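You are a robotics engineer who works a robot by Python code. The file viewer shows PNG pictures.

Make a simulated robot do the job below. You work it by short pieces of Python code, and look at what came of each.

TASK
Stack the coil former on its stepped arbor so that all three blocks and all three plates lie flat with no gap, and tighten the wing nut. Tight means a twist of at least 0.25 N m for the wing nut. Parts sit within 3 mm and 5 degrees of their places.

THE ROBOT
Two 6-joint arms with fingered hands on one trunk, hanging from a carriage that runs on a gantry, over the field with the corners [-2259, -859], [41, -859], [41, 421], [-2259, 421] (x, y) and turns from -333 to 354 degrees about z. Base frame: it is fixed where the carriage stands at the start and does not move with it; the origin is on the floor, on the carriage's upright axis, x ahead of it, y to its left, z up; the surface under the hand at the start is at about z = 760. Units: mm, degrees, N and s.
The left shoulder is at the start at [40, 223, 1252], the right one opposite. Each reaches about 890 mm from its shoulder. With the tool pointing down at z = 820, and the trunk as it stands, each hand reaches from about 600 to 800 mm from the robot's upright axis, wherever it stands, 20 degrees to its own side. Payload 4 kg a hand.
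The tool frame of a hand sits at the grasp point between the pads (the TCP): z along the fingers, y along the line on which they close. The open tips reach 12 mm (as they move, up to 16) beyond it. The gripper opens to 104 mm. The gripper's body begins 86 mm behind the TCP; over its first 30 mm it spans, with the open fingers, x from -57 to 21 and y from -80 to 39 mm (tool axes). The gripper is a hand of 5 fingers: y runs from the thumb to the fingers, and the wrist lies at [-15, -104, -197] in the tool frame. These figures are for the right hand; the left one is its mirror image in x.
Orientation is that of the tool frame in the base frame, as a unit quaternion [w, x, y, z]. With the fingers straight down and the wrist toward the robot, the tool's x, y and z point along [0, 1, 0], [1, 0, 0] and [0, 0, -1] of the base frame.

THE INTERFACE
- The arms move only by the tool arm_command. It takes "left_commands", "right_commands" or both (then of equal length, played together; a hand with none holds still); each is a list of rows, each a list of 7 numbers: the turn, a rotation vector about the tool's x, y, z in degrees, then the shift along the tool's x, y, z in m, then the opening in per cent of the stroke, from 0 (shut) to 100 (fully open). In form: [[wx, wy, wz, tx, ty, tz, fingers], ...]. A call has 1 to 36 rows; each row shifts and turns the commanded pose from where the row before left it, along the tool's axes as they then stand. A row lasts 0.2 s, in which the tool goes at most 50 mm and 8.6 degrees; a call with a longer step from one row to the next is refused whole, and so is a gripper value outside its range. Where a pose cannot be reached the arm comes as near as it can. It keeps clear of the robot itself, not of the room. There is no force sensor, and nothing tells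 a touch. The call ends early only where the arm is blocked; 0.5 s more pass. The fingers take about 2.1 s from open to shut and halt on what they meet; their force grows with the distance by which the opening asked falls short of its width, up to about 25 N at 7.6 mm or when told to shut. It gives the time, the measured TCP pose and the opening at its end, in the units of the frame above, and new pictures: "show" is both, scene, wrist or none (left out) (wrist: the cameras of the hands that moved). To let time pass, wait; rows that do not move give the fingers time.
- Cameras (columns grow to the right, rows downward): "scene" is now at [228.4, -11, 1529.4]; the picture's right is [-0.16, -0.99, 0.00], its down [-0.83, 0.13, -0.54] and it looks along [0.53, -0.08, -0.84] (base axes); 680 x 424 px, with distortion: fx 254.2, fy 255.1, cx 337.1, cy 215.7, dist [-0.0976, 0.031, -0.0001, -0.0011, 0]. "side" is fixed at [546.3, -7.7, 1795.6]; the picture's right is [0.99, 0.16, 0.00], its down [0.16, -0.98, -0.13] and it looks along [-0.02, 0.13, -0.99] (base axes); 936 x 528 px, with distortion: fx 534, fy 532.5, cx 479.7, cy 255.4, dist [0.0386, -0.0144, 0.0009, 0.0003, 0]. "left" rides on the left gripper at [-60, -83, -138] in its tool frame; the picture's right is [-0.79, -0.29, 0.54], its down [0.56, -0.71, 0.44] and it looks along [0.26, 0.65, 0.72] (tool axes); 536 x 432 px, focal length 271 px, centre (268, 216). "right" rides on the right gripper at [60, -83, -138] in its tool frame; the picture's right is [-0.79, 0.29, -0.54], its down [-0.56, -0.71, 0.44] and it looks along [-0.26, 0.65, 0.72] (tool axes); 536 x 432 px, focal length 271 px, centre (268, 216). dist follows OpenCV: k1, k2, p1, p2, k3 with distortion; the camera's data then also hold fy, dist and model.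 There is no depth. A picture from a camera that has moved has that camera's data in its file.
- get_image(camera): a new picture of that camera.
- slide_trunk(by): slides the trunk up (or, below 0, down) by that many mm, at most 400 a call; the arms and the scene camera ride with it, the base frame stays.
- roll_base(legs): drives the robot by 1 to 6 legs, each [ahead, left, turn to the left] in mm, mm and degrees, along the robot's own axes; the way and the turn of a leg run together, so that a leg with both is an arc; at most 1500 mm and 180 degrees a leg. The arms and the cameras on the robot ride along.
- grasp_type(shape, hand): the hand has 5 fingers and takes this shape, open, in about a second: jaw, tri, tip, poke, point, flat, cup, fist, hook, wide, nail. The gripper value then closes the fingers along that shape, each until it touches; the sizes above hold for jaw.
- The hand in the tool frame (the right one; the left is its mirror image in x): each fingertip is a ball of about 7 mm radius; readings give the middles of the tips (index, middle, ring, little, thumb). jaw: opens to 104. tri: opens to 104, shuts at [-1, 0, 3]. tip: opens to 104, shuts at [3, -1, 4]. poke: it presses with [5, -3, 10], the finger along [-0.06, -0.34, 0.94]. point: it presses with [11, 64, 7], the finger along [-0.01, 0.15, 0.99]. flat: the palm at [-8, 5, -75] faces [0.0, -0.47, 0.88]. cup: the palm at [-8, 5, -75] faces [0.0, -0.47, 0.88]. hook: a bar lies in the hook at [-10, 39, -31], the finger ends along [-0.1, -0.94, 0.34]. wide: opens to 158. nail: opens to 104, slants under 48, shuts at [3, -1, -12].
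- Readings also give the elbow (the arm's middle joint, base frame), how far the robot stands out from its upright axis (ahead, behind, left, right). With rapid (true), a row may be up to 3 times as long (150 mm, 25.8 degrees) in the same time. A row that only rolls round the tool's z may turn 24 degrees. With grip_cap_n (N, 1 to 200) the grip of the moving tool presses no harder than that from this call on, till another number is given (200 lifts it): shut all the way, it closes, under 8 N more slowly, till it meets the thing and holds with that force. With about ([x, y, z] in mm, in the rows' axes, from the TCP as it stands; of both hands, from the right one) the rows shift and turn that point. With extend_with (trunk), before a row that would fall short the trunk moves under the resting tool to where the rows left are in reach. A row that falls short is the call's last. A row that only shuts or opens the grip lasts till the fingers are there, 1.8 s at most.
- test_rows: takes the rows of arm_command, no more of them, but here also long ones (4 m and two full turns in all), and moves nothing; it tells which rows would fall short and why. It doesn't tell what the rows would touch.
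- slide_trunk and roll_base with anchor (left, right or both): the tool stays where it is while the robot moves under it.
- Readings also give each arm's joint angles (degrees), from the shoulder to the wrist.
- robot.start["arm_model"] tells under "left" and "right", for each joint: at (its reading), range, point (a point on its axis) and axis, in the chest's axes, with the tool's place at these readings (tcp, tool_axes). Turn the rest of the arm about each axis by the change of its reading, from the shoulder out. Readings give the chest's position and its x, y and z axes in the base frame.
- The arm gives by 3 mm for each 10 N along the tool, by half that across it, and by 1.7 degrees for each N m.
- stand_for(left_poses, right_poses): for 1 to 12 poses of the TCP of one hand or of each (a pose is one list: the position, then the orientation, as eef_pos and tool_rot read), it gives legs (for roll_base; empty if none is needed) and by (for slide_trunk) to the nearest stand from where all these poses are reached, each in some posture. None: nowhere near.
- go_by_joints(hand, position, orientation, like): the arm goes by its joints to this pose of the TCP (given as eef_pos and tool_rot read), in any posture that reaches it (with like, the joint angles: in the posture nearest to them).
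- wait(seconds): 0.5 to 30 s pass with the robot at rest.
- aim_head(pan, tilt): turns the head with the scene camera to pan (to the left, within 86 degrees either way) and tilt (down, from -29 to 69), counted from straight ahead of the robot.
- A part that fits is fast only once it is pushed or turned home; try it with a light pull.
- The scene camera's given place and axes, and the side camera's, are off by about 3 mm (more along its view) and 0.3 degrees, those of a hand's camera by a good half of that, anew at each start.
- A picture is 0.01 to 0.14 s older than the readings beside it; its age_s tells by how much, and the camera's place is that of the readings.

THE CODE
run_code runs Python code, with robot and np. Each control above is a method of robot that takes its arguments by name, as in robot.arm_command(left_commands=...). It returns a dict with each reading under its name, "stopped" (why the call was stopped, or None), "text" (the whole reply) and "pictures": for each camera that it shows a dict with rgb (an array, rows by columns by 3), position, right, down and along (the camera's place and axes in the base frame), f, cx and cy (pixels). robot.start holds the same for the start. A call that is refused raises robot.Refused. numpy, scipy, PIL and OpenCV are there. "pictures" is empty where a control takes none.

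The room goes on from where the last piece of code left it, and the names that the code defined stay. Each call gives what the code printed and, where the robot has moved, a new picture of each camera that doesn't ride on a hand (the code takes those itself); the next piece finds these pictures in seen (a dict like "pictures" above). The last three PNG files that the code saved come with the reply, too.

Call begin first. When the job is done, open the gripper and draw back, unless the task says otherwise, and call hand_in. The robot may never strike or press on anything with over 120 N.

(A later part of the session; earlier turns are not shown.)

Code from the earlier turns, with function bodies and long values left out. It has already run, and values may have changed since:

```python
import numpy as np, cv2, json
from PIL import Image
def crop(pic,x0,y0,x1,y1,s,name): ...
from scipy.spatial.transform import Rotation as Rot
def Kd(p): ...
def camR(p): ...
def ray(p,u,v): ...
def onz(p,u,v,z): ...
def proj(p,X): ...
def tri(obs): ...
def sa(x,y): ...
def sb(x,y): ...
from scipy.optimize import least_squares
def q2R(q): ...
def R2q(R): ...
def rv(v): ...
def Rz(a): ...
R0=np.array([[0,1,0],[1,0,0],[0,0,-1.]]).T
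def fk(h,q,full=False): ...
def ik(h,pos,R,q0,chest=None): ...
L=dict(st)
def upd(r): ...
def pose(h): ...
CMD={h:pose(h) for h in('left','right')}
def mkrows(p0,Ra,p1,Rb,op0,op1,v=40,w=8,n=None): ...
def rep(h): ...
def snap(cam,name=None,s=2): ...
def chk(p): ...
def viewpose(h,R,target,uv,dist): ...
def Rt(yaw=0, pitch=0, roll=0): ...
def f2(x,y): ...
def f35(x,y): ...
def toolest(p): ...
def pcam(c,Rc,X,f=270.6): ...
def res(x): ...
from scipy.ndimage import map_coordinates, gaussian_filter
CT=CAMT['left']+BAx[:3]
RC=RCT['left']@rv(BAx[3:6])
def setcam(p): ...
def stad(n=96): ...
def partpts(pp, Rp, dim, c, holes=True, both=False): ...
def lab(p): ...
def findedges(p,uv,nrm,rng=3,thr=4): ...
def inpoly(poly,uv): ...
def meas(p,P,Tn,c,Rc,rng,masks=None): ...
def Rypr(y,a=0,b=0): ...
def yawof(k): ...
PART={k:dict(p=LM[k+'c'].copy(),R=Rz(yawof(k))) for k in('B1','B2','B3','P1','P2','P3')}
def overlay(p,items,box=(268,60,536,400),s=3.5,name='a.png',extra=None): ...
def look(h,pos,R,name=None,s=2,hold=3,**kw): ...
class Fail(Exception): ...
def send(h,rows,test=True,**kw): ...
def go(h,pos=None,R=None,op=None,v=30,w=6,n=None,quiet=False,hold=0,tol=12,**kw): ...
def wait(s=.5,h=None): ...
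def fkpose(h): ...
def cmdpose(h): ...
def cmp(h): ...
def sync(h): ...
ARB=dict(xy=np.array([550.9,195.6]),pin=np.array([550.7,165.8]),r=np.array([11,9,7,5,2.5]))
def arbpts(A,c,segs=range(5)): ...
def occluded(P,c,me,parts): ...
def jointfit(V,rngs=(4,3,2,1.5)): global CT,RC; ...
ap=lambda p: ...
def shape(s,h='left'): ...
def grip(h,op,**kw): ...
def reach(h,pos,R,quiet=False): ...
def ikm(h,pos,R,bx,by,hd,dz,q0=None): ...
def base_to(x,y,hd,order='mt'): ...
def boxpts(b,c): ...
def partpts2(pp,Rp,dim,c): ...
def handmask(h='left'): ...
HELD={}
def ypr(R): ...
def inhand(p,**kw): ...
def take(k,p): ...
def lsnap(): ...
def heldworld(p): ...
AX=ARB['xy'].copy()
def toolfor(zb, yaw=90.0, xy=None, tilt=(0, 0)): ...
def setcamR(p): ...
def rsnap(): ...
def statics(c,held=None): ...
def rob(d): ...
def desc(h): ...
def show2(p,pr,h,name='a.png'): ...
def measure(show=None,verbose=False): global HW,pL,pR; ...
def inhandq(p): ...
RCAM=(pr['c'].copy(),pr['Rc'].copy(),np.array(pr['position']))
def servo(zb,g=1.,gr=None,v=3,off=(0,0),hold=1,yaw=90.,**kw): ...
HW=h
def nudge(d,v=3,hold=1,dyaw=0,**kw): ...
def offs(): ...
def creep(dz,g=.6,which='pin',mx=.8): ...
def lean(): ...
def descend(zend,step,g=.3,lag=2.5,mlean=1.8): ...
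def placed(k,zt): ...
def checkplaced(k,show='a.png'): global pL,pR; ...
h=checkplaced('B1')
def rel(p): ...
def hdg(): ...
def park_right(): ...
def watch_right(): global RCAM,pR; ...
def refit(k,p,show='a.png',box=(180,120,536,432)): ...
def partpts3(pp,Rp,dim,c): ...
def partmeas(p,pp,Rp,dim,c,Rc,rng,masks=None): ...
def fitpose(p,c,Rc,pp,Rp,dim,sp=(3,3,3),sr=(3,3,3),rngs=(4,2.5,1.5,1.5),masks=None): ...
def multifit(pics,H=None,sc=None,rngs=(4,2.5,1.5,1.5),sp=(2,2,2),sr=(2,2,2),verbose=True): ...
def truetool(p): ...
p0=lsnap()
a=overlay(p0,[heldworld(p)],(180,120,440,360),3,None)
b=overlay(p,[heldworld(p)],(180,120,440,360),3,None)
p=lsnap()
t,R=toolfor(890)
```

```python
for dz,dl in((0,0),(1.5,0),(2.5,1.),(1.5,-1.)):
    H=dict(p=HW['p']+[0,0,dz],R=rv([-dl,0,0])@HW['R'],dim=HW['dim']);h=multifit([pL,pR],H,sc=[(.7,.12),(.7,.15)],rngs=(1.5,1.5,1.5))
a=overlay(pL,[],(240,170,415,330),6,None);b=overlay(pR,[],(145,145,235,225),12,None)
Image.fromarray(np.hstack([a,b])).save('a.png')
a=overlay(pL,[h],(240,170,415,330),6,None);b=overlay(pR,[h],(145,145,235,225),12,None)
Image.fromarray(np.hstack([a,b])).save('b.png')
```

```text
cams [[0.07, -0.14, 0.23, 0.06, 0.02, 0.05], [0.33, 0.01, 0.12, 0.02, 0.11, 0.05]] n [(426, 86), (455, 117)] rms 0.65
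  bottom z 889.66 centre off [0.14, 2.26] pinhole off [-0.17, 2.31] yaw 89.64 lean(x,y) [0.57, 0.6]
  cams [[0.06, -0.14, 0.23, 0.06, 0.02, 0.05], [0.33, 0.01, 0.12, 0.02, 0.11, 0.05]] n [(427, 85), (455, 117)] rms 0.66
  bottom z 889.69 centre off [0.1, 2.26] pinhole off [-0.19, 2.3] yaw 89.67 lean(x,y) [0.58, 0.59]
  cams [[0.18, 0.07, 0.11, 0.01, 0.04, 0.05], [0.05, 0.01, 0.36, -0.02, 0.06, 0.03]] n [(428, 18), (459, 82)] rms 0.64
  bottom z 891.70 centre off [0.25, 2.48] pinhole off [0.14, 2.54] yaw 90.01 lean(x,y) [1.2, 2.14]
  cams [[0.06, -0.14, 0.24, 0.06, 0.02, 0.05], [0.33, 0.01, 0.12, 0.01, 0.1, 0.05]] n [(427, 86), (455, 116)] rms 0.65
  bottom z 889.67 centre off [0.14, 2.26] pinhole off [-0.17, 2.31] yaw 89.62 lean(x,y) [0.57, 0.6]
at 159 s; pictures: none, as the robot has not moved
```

View /workdir/runs/start0/a.png

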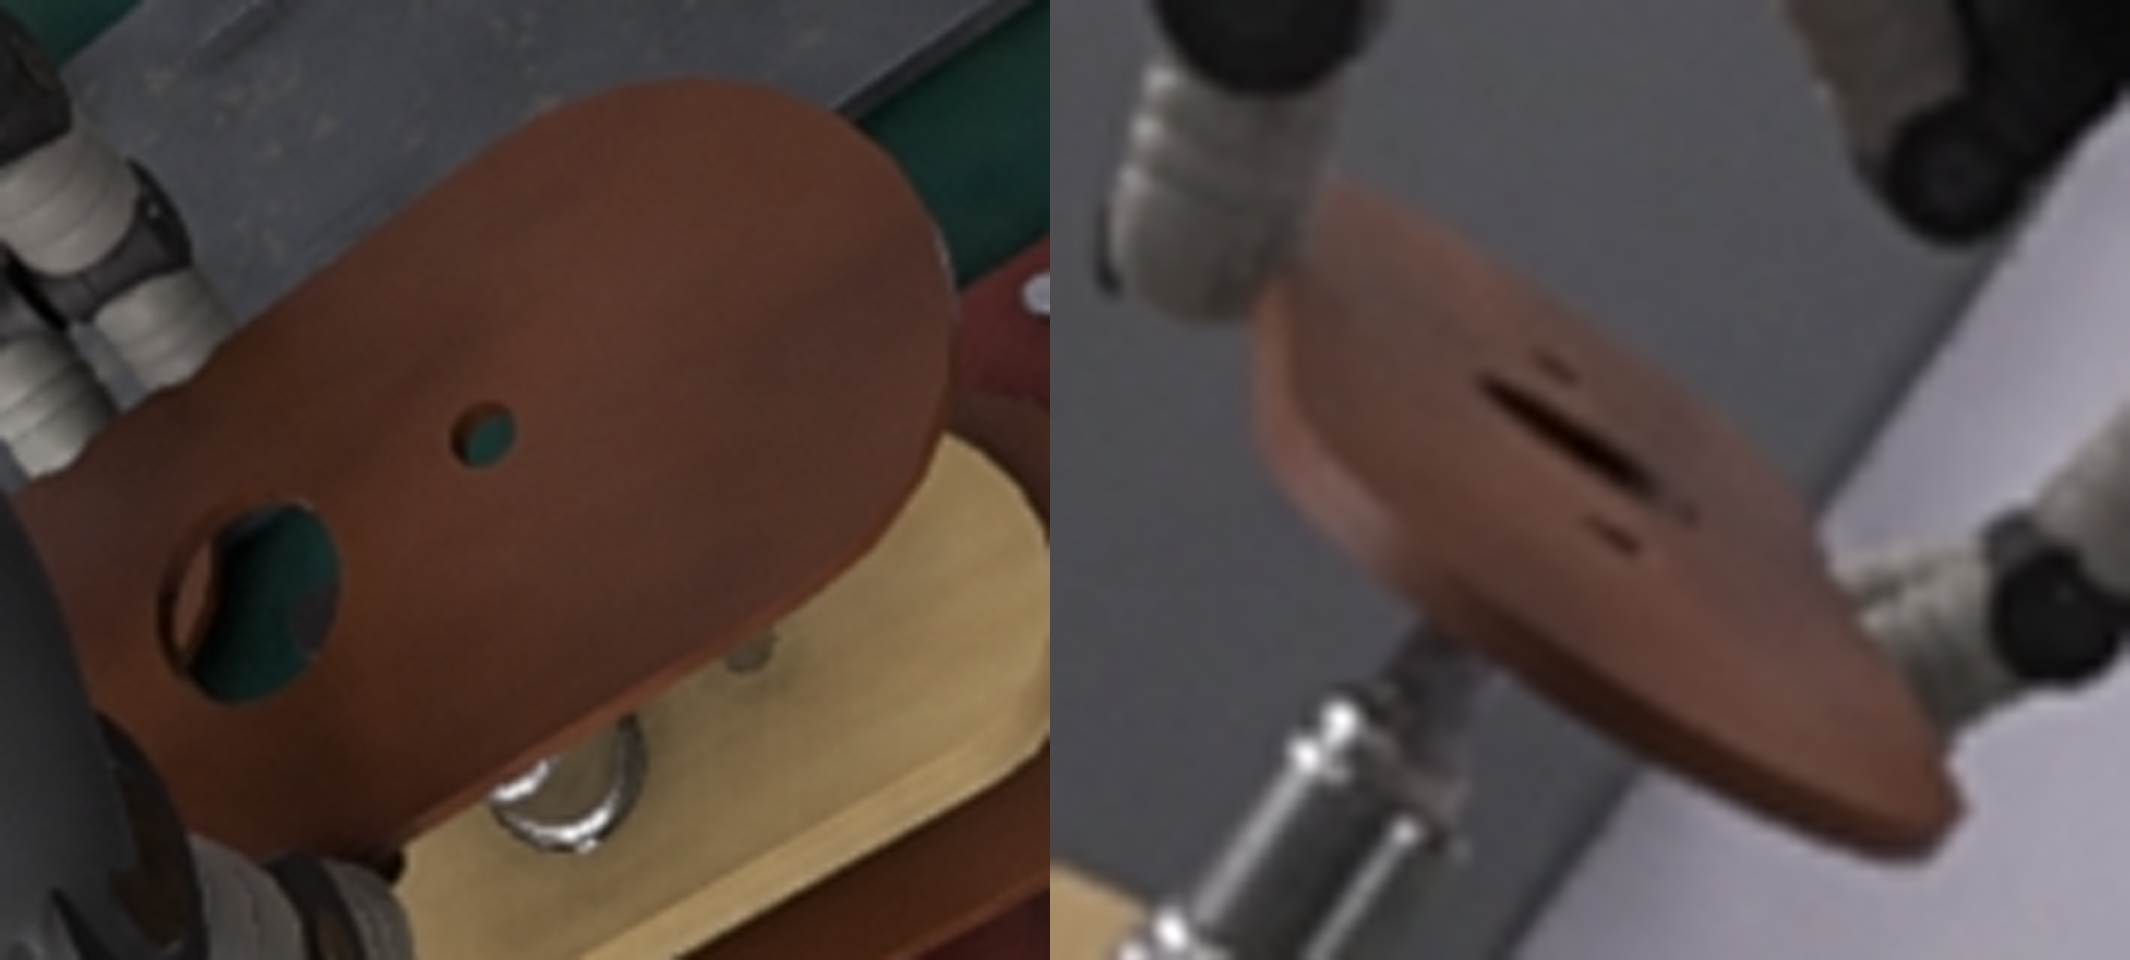

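View /workdir/runs/start0/b.png

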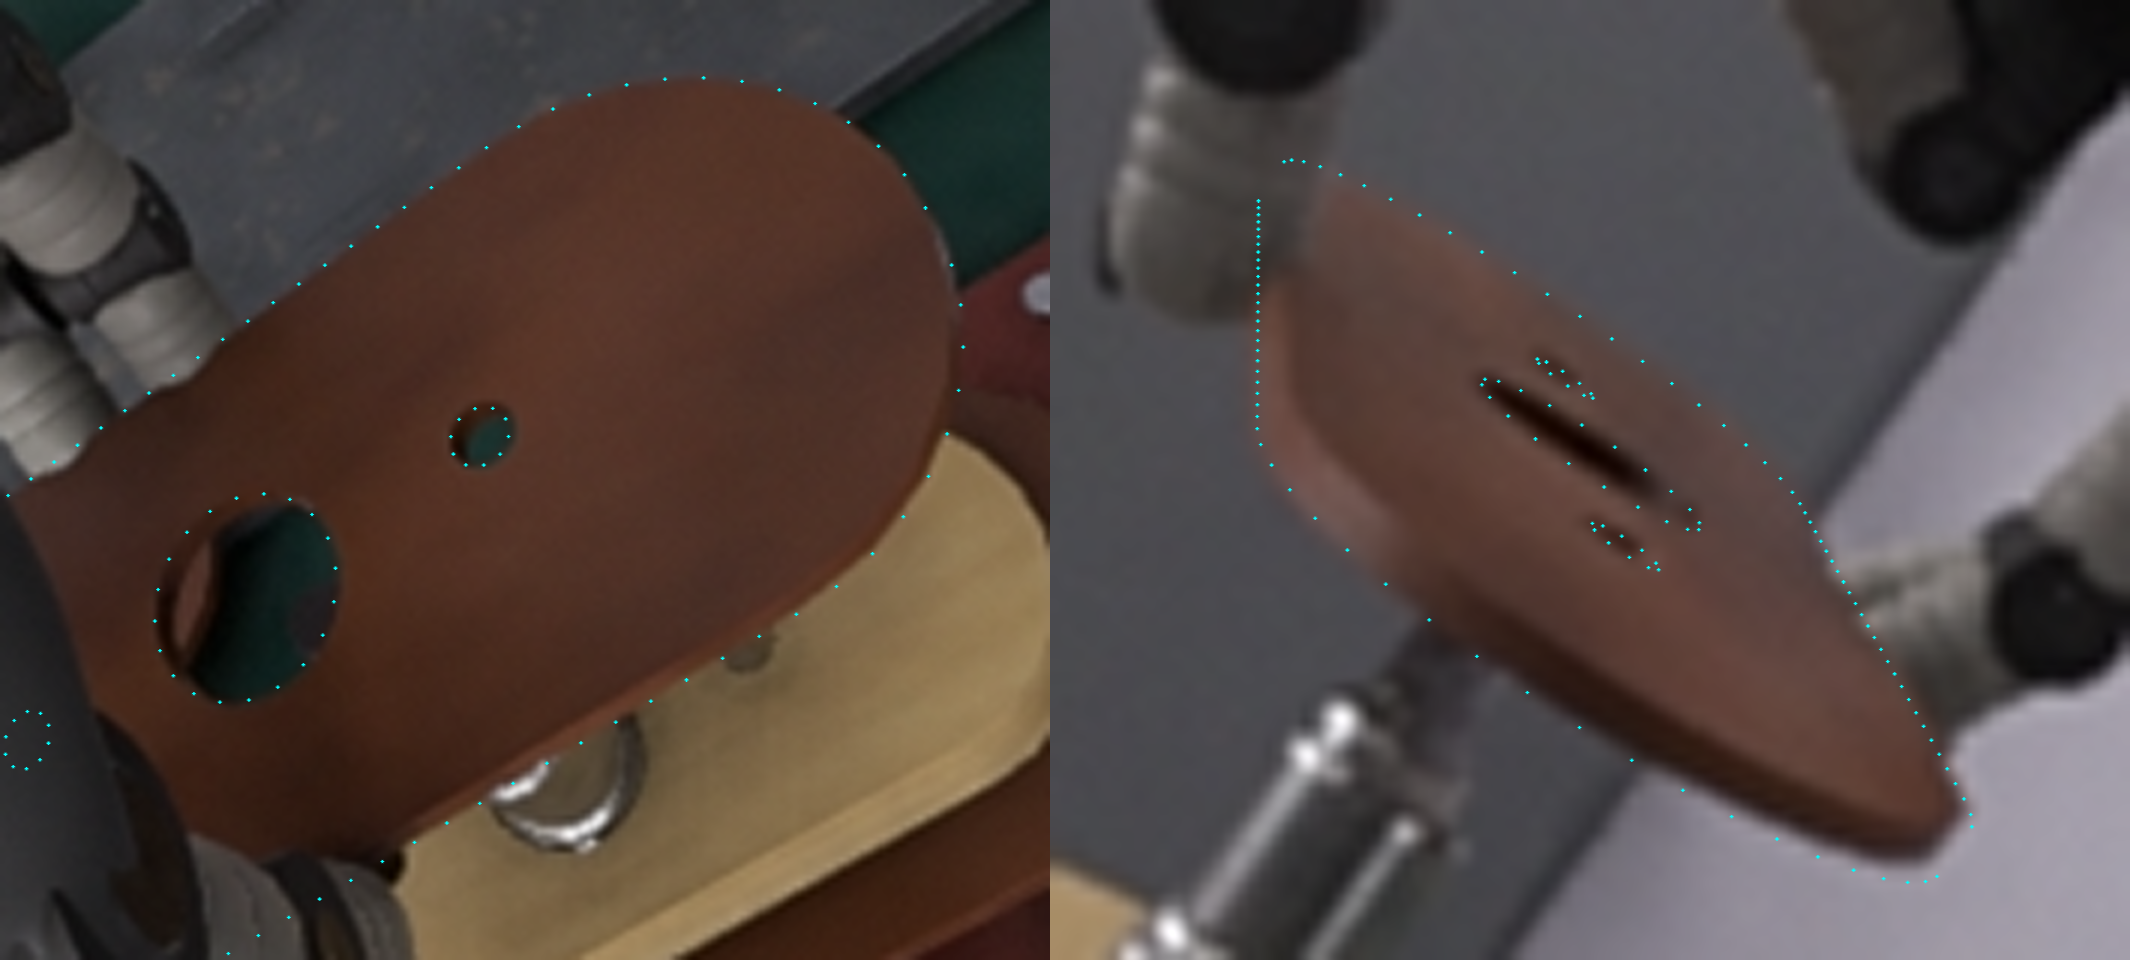

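```python
for Ln,W in((152,60),(151.4,59.5)):
 for T in(2.5,3,3.5,4):
    H=dict(p=HW['p'],R=HW['R'],dim=np.array([Ln,W,T,22.3,6.3]));h=multifit([pL,pR],H,sc=[(.7,.12),(.7,.15)],rngs=(2.5,1.5,1.5,1.5),verbose=False)
    out=[]
    for p in(pL,pR):
        P,e,n,ok=partmeas(p,h['p'],h['R'],h['dim'],p['c'],p['Rc'],1.5);d=((pcam(p['c'],p['Rc'],P[ok])-e[ok])*n[ok]).sum(1);out.append((int(ok.sum()),float(np.median(abs(d)).round(2))))
    print(Ln,T,out,end='');desc(h)
```

```text
152 2.5 [(61, 0.12), (75, 0.37)]  bottom z 890.91 centre off [0.15, 2.26] pinhole off [-0.02, 2.3] yaw 89.90 lean(x,y) [0.08, 0.35]
152 3 [(84, 0.2), (82, 0.27)]  bottom z 890.60 centre off [0.03, 2.29] pinhole off [-0.12, 2.33] yaw 89.92 lean(x,y) [0.29, 0.51]
152 3.5 [(85, 0.2), (101, 0.28)]  bottom z 890.13 centre off [-0.0, 2.28] pinhole off [-0.16, 2.33] yaw 89.91 lean(x,y) [0.37, 0.55]
152 4 [(86, 0.19), (117, 0.28)]  bottom z 889.65 centre off [0.14, 2.26] pinhole off [-0.16, 2.31] yaw 89.65 lean(x,y) [0.57, 0.6]
151.4 2.5 [(61, 0.12), (75, 0.23)]  bottom z 891.29 centre off [-0.09, 2.07] pinhole off [-0.38, 2.11] yaw 89.68 lean(x,y) [-0.04, 0.58]
151.4 3 [(82, 0.15), (82, 0.22)]  bottom z 890.77 centre off [-0.15, 2.08] pinhole off [-0.38, 2.13] yaw 89.79 lean(x,y) [-0.11, 0.57]
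151.4 3.5 [(85, 0.17), (100, 0.22)]  bottom z 890.28 centre off [-0.16, 2.09] pinhole off [-0.37, 2.14] yaw 89.82 lean(x,y) [-0.08, 0.61]
151.4 4 [(86, 0.19), (116, 0.24)]  bottom z 889.82 centre off [-0.1, 2.09] pinhole off [-0.35, 2.13] yaw 89.74 lean(x,y) [0.06, 0.66]
at 159 s; pictures: none, as the robot has not moved
```

```python
HELD['dim']=np.array([151.6,59.7,3,22.3,6.3])
for k in('P2','P3'): PART[k]['dim'][2]=3
measure()
servo(882);measure()
servo(874,.7);measure()
servo(870,.4,gr=.6);measure()
for i in range(6):
    creep(-1.3,g=.4)
    if lean()>1.8: break
show2(pL,pR,HW)
```

```text
[t 158.7 cmd z 895.5 read err [ 0.3  2.1 -1.4] | in hand [-4.3 -0.8  0.6] [90.9  1.2  0.8] rms 0.69 open 52.3]
  bottom z 890.70 centre off [-0.11, 2.12] pinhole off [-0.29, 2.16] yaw 89.87 lean(x,y) [0.03, 0.53]
  [t 159.6 cmd z 886.8 read err [-0.5 -0.1  1.5] | in hand [-4.3 -0.7  0.6] [90.7  1.4  0.9] rms 0.76 open 52.3]
  bottom z 883.27 centre off [-0.73, -1.34] pinhole off [-1.0, -1.3] yaw 89.69 lean(x,y) [-0.09, 0.07]
  [t 160.7 cmd z 877.6 read err [-0.9  1.1 -2. ] | in hand [-4.4 -0.7  0.6] [90.7  1.3  0.9] rms 0.70 open 52.3]
  bottom z 872.79 centre off [0.39, 0.22] pinhole off [0.35, 0.26] yaw 90.15 lean(x,y) [-0.09, -0.43]
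  [t 161.4 cmd z 874.7 read err [-0.   0.9  0.5] | in hand [-5.3 -0.7  0.4] [92.4  0.3  1. ] rms 0.72 open 52.2]
  bottom z 870.56 centre off [0.32, -0.83] pinhole off [1.21, -0.77] yaw 91.92 lean(x,y) [0.12, -0.97]
  [t 161.9 cmd z 873.4 read err [ 0.3  1.5 -0.7] | in hand [-4.8 -0.3  1.2] [91.3  0.1  1.1] rms 0.71 open 52.5]
  bottom z 869.14 centre off [0.66, -0.43] pinhole off [1.14, -0.37] yaw 91.13 lean(x,y) [0.28, -1.56]
  [t 162.5 cmd z 872.1 read err [-0.5  1.  -0.5] | in hand [-4.9 -0.4  1. ] [91.6 -0.1  1. ] rms 0.71 open 52.3]
  bottom z 867.62 centre off [-0.81, -0.36] pinhole off [-0.24, -0.3] yaw 91.30 lean(x,y) [0.2, -1.56]
  [t 163.0 cmd z 870.8 read err [-0.5  1.   0.8] | in hand [-4.2 -0.6  0.9] [90.3  1.   1.3] rms 0.75 open 52.1]
  bottom z 867.94 centre off [-0.87, 0.19] pinhole off [-0.94, 0.24] yaw 90.08 lean(x,y) [0.39, -0.91]
  [t 163.5 cmd z 869.5 read err [0.9 1.5 1.2] | in hand [-4.2 -0.7  0.6] [90.8  1.7  1.3] rms 0.72 open 52.1]
  bottom z 866.25 centre off [-0.69, 0.26] pinhole off [-0.71, 0.31] yaw 90.18 lean(x,y) [0.56, 0.56]
  [t 164.0 cmd z 868.2 read err [-0.2  0.9  1.5] | in hand [-4.2 -0.6  0.5] [90.7  3.3  1.2] rms 0.71 open 52.1]
  bottom z 865.31 centre off [-0.56, 0.21] pinhole off [-0.51, 0.27] yaw 90.32 lean(x,y) [0.44, 1.98]
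at 164 s; pictures: scene, side, a.png
```

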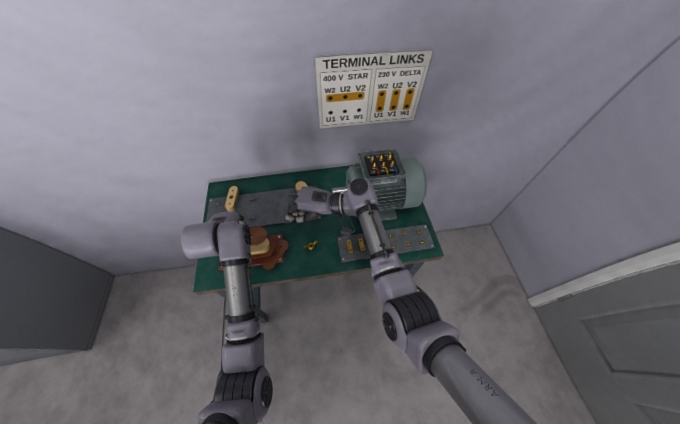

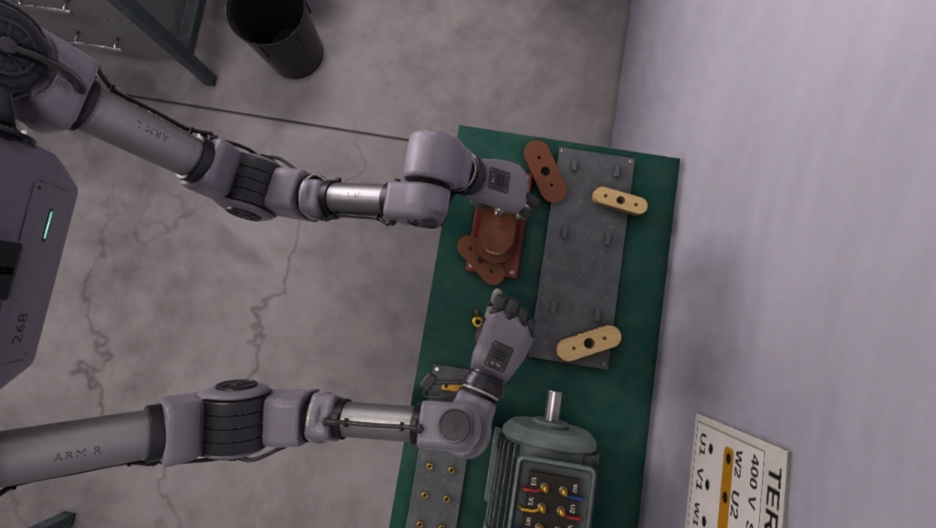

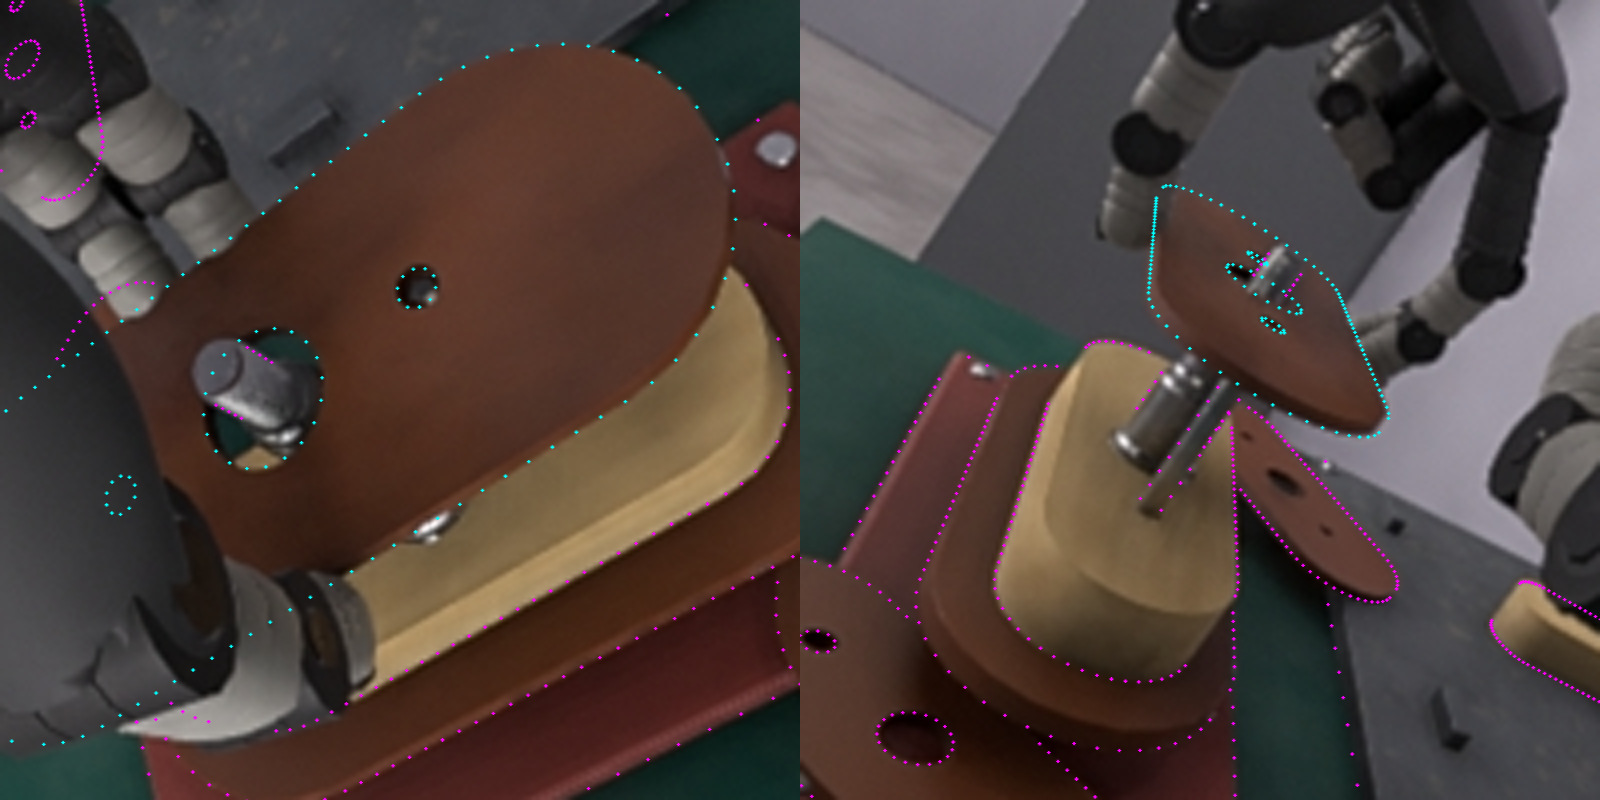

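```python
nudge([.7,-.1,0],v=1);measure()
if lean()>1.3: nudge([.5,0,0],v=1);measure()
nudge([0,0,-1.5],v=1);measure()
show2(pL,pR,HW)
```

```text
[t 164.5 cmd z 868.2 read err [-1.3  0.9  0.5] | in hand [-4.2 -0.6  0.8] [90.2  1.1  1.4] rms 0.70 open 52.1]
  bottom z 864.62 centre off [0.28, 0.05] pinhole off [0.22, 0.09] yaw 90.11 lean(x,y) [0.61, -0.74]
  [t 165.2 cmd z 866.7 read err [-1.1  1.2 -0.7] | in hand [-4.5 -0.8  0.5] [91.   0.   1.4] rms 0.84 open 52.1]
  bottom z 863.38 centre off [0.62, -0.15] pinhole off [0.56, -0.1] yaw 90.12 lean(x,y) [0.49, -0.71]
at 165 s; pictures: scene, side, a.png
```

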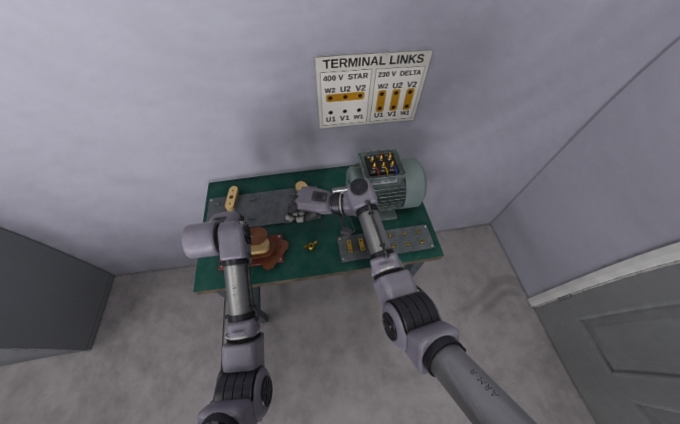

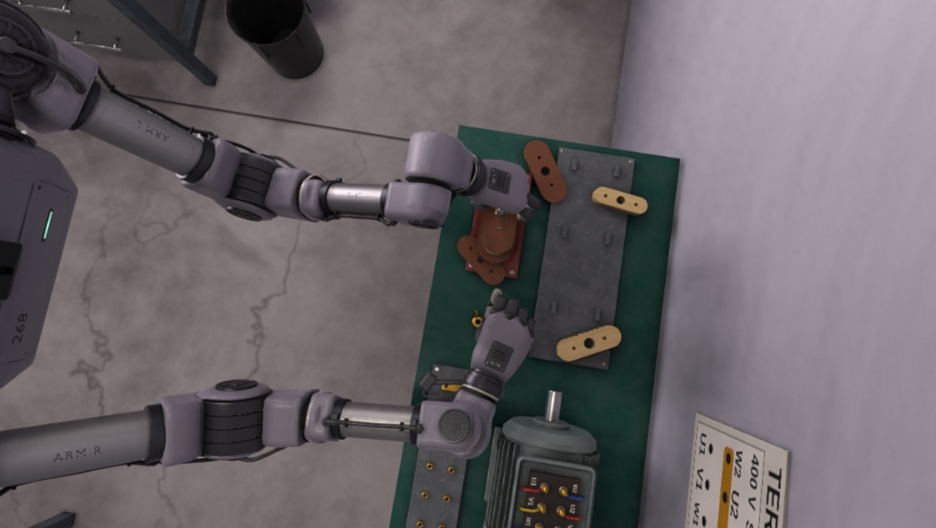

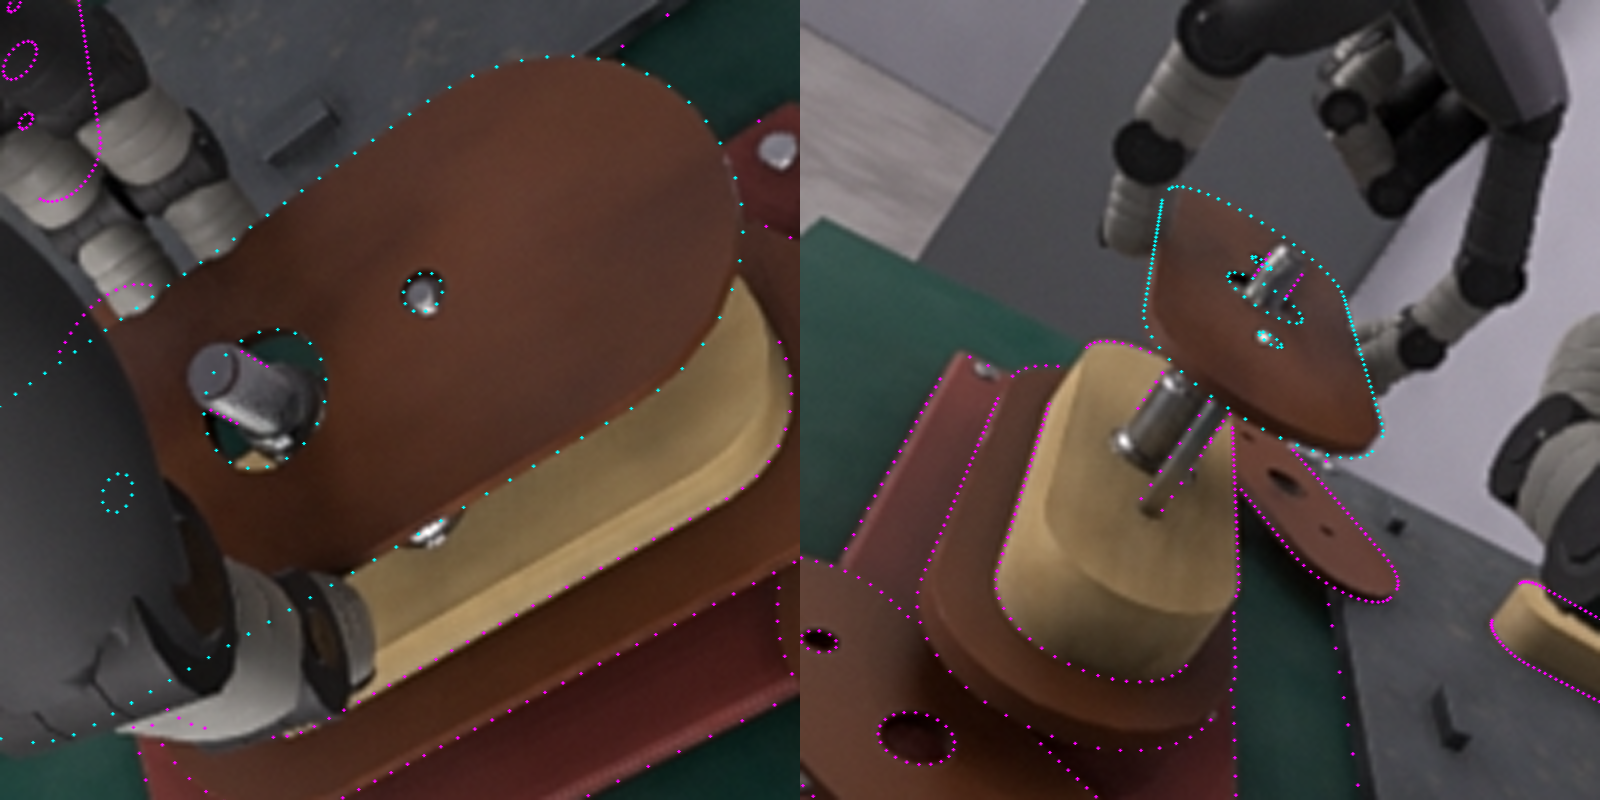

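```python
BIAS=np.array([.25,.1])
def offs():
    h=HW;b=h['p']-h['R'][:,2]*h['dim'][2];ax=h['R'][:,0]*np.sign(h['R'][1,0]);ph=b-30*ax
    return b[2],b[:2]-AX-BIAS,ph[:2]-ARB['pin']-BIAS
ok=descend(839,6,mlean=2.5)
if ok: ok=descend(833,2,mlean=2.5)
if ok: ok=descend(818,5,mlean=2.5)
if ok: ok=descend(812.3,1.5,mlean=2.5,lag=2)
show2(pL,pR,HW)
```

```text
[t 166.3 cmd z 860.7 read err [2.  2.1 0.7] | in hand [-4.5 -0.4  0.3] [91.4  0.3  3.3] rms 0.80 open 51.9]
  bottom z 857.23 centre off [0.63, 0.49] pinhole off [0.66, 0.53] yaw 90.28 lean(x,y) [0.43, -0.35]
  [t 167.3 cmd z 854.7 read err [ 0.9  1.3 -0. ] | in hand [-4.4 -0.8  0.7] [90.4  2.4  1.2] rms 0.87 open 51.9]
  bottom z 851.39 centre off [0.61, -0.34] pinhole off [0.67, -0.29] yaw 90.33 lean(x,y) [0.23, 0.82]
  [t 168.1 cmd z 848.7 read err [ 1.   0.4 -0.4] | in hand [-4.5 -0.7  1.1] [90.6  1.8  0.7] rms 0.84 open 51.9]
  bottom z 845.07 centre off [0.32, -0.39] pinhole off [0.6, -0.35] yaw 90.74 lean(x,y) [0.23, -0.33]
  [t 169.1 cmd z 842.7 read err [-0.4  0.8  0.7] | in hand [-4.5 -0.9 -0.1] [91.3  0.8 -1.1] rms 0.93 open 51.9]
  bottom z 839.98 centre off [-0.9, -0.22] pinhole off [-0.47, -0.17] yaw 91.05 lean(x,y) [0.04, -0.07]
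  [t 169.6 cmd z 841.8 read err [ 0.7  0.7 -0.5] | in hand [-5.  -1.2 -0.8] [92.3 -1.4 -3. ] rms 0.79 open 51.9]
  bottom z 838.72 centre off [-0.06, -0.3] pinhole off [0.48, -0.25] yaw 91.26 lean(x,y) [-2.82, -0.67]
HALT
at 170 s; pictures: scene, side, a.png
```

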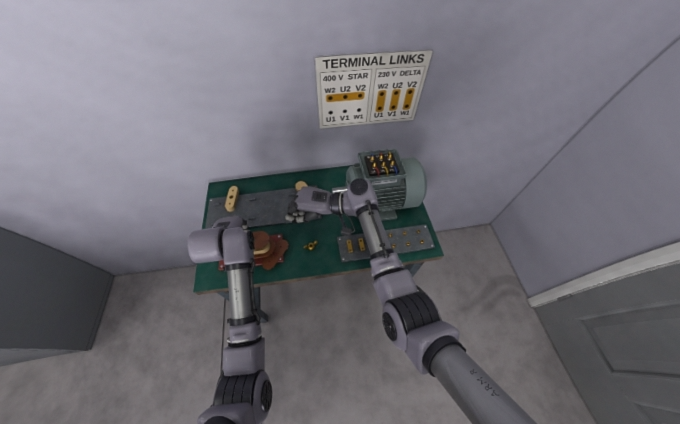

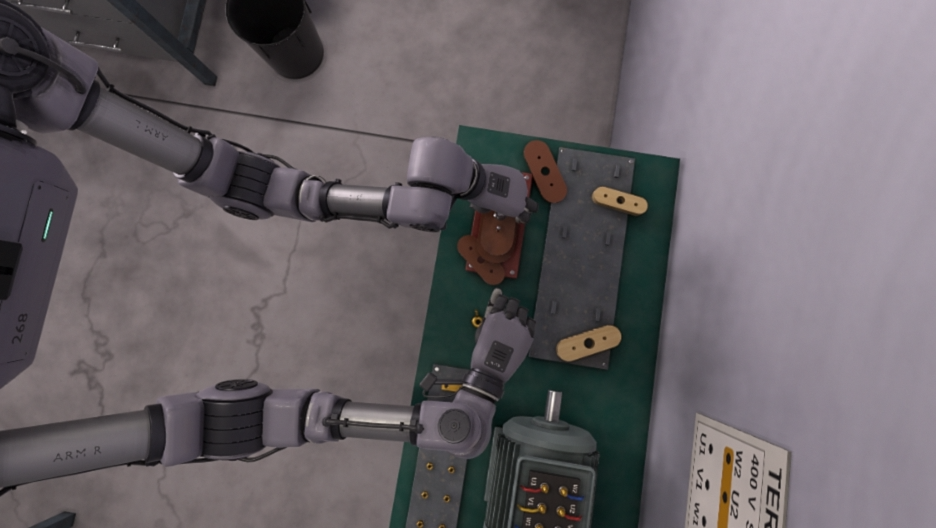

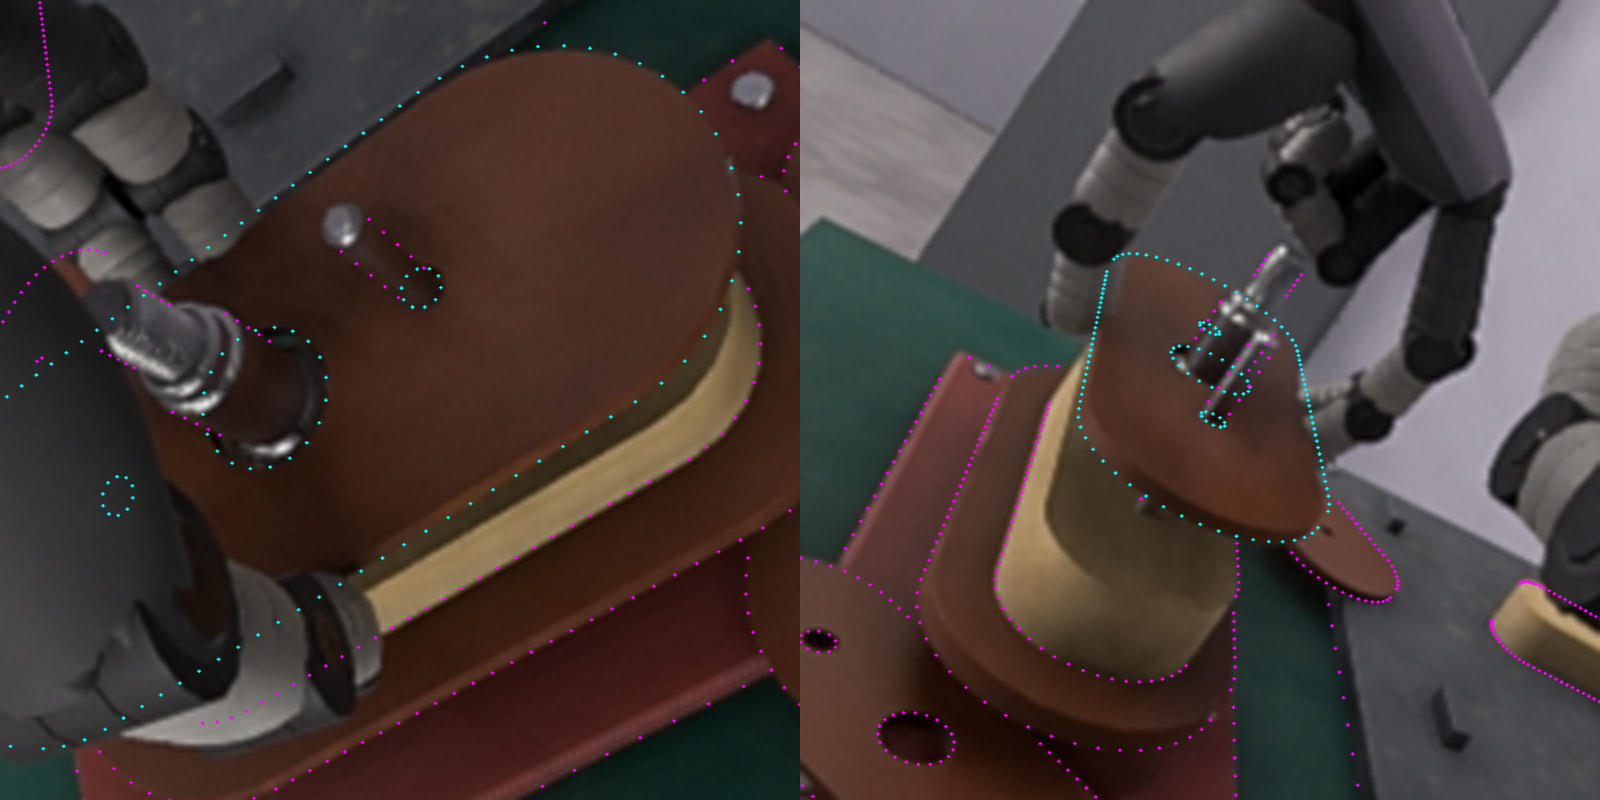

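```python
def redpic(p):
    if 'redp' not in p:
        a=p['rgb'].astype(float);s=gaussian_filter(a[...,0]-1.35*a[...,1],.6)
        p['redp']=dict(lab=np.stack([s,0*s,0*s],-1),masks=p.get('masks',[]))
    return p['redp']
def partmeas(p,pp,Rp,dim,c,Rc,rng,masks=None):
    if dim[2]>10:
        P,T=partpts2(pp,Rp,dim,c);e,n,ok=meas(p,P,T,c,Rc,rng,masks)
    else:
        P,T=partpts(pp,Rp,dim,c);Pl=(P-pp)@Rp;cl=(c-pp)@Rp
        for sl,x0 in((slice(96,116),0),(slice(116,126),30),(slice(126,136),-30)):   # far wall of a hole ends at its lower rim
            q=Pl[sl];far=((q[:,:2]-[x0,0])*(cl[:2]-q[:,:2])).sum(1)<0;q[far,2]=-dim[2]
        P=Pl@Rp.T+pp;rp=redpic(p);e,n,ok=meas(rp,P,T,c,Rc,rng,masks)
        s=rp['lab'][...,0];a=map_coordinates(s,(e+2*n).T[::-1],order=1,mode='nearest');b=map_coordinates(s,(e-2*n).T[::-1],order=1,mode='nearest')
        ok&=(np.maximum(a,b)>5)&(np.minimum(a,b)<0)
    if (c-pp)@Rp[:,2]/np.linalg.norm(c-pp)<.5: ok[96:136]=False
    if np.hypot(*(pp[:2]-AX))<15 and pp[2]<885: ok&=~occluded(P,c,'H',{})
    return P,e,n,ok
def measure(show=None,verbose=False,update=False):
    global pL,pR,HW
    pL=lsnap();pR=rsnap()
    if np.linalg.norm(RCAM[2]-pR['c'])<4: pR['c'],pR['Rc']=RCAM[0].copy(),RCAM[1].copy()
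    HW=multifit([pL,pR],heldworld(pL),verbose=verbose,sc=[(.7,.12),(.5,.1)],rngs=(3.5,2.5,1.5,1.5))
    t,R=truetool(pL);hp,hR=R.T@(HW['p']-t),R.T@HW['R']
    print('[cmd z %.1f rd %s|hand %s %s op %.1f]'%(CMD['left'][0][2],pose('left')[0]-CMD['left'][0],hp,ypr(R0@hR),L['left_opening']),end='')
    if update: HELD['p'],HELD['R']=hp,hR
    desc(HW)
    if show: show2(pL,pR,HW,show)
    return HW
HELD['p']=np.array([-4.3,-.7,.6]);HELD['R']=R0.T@Rot.from_euler('ZYX',[90.8,1.,1.],degrees=True).as_matrix()
measure();measure('a.png')
```

```text
[cmd z 841.8 rd [ 0.7  0.7 -0.5]|hand [-4.8 -0.9  1. ] [91.3  1.4  0. ] op 51.9]  bottom z 837.66 centre off [-0.02, -0.52] pinhole off [0.36, -0.47] yaw 90.95 lean(x,y) [-0.92, -0.05]
[cmd z 841.8 rd [ 0.7  0.7 -0.5]|hand [-4.8 -0.6  1.6] [91.1  2.  -0. ] op 51.9]  bottom z 837.02 centre off [0.24, -0.6] pinhole off [0.51, -0.55] yaw 90.73 lean(x,y) [-0.98, 0.53]
at 170 s; pictures: a.png
```

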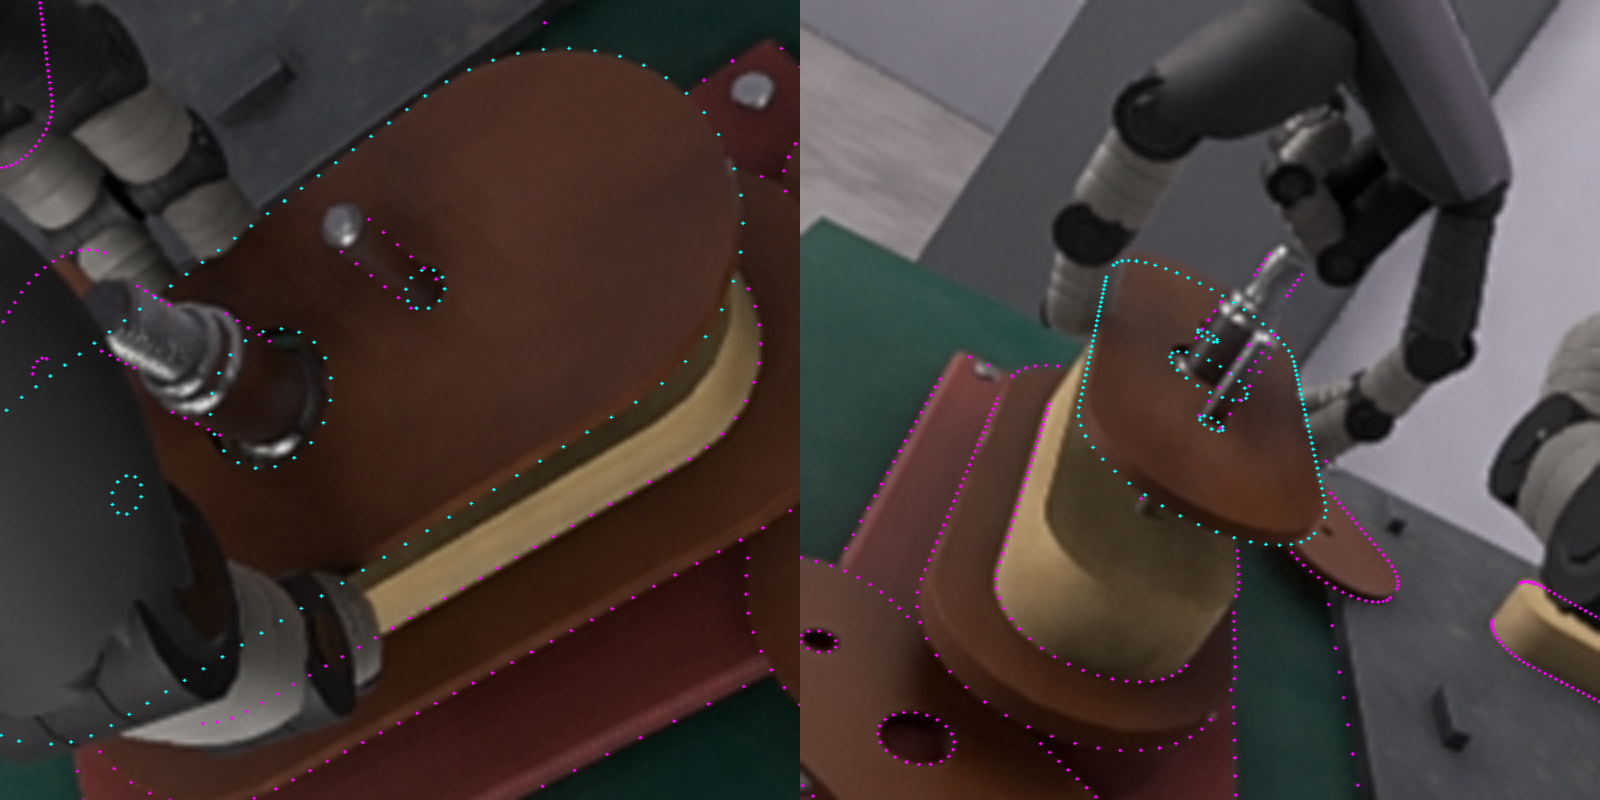

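```python
ims=[]
for p,box,s in((pL,(250,170,410,330),5),(pR,(120,180,200,280),8)):
    sg=redpic(p)['lab'][...,0];g=np.clip(128+sg*4,0,255).astype(np.uint8);q=dict(p);q['rgb']=np.dstack([g,g,g])
    P,e,n,ok=partmeas(p,HW['p'],HW['R'],HW['dim'],p['c'],p['Rc'],2.5)
    im=overlay(q,[HW],box,s,None)
    for u,v in e[ok]: cv2.circle(im,(int((u-box[0]+.5)*s),int((v-box[1]+.5)*s)),2,(255,0,0),-1)
    ims.append(im)
Image.fromarray(np.hstack(ims)).save('a.png')
Image.fromarray(np.hstack([overlay(pL,[],(250,170,410,330),5,None),overlay(pR,[],(120,180,200,280),8,None)])).save('b.png')
```

```text
at 170 s; pictures: a.png, b.png
```

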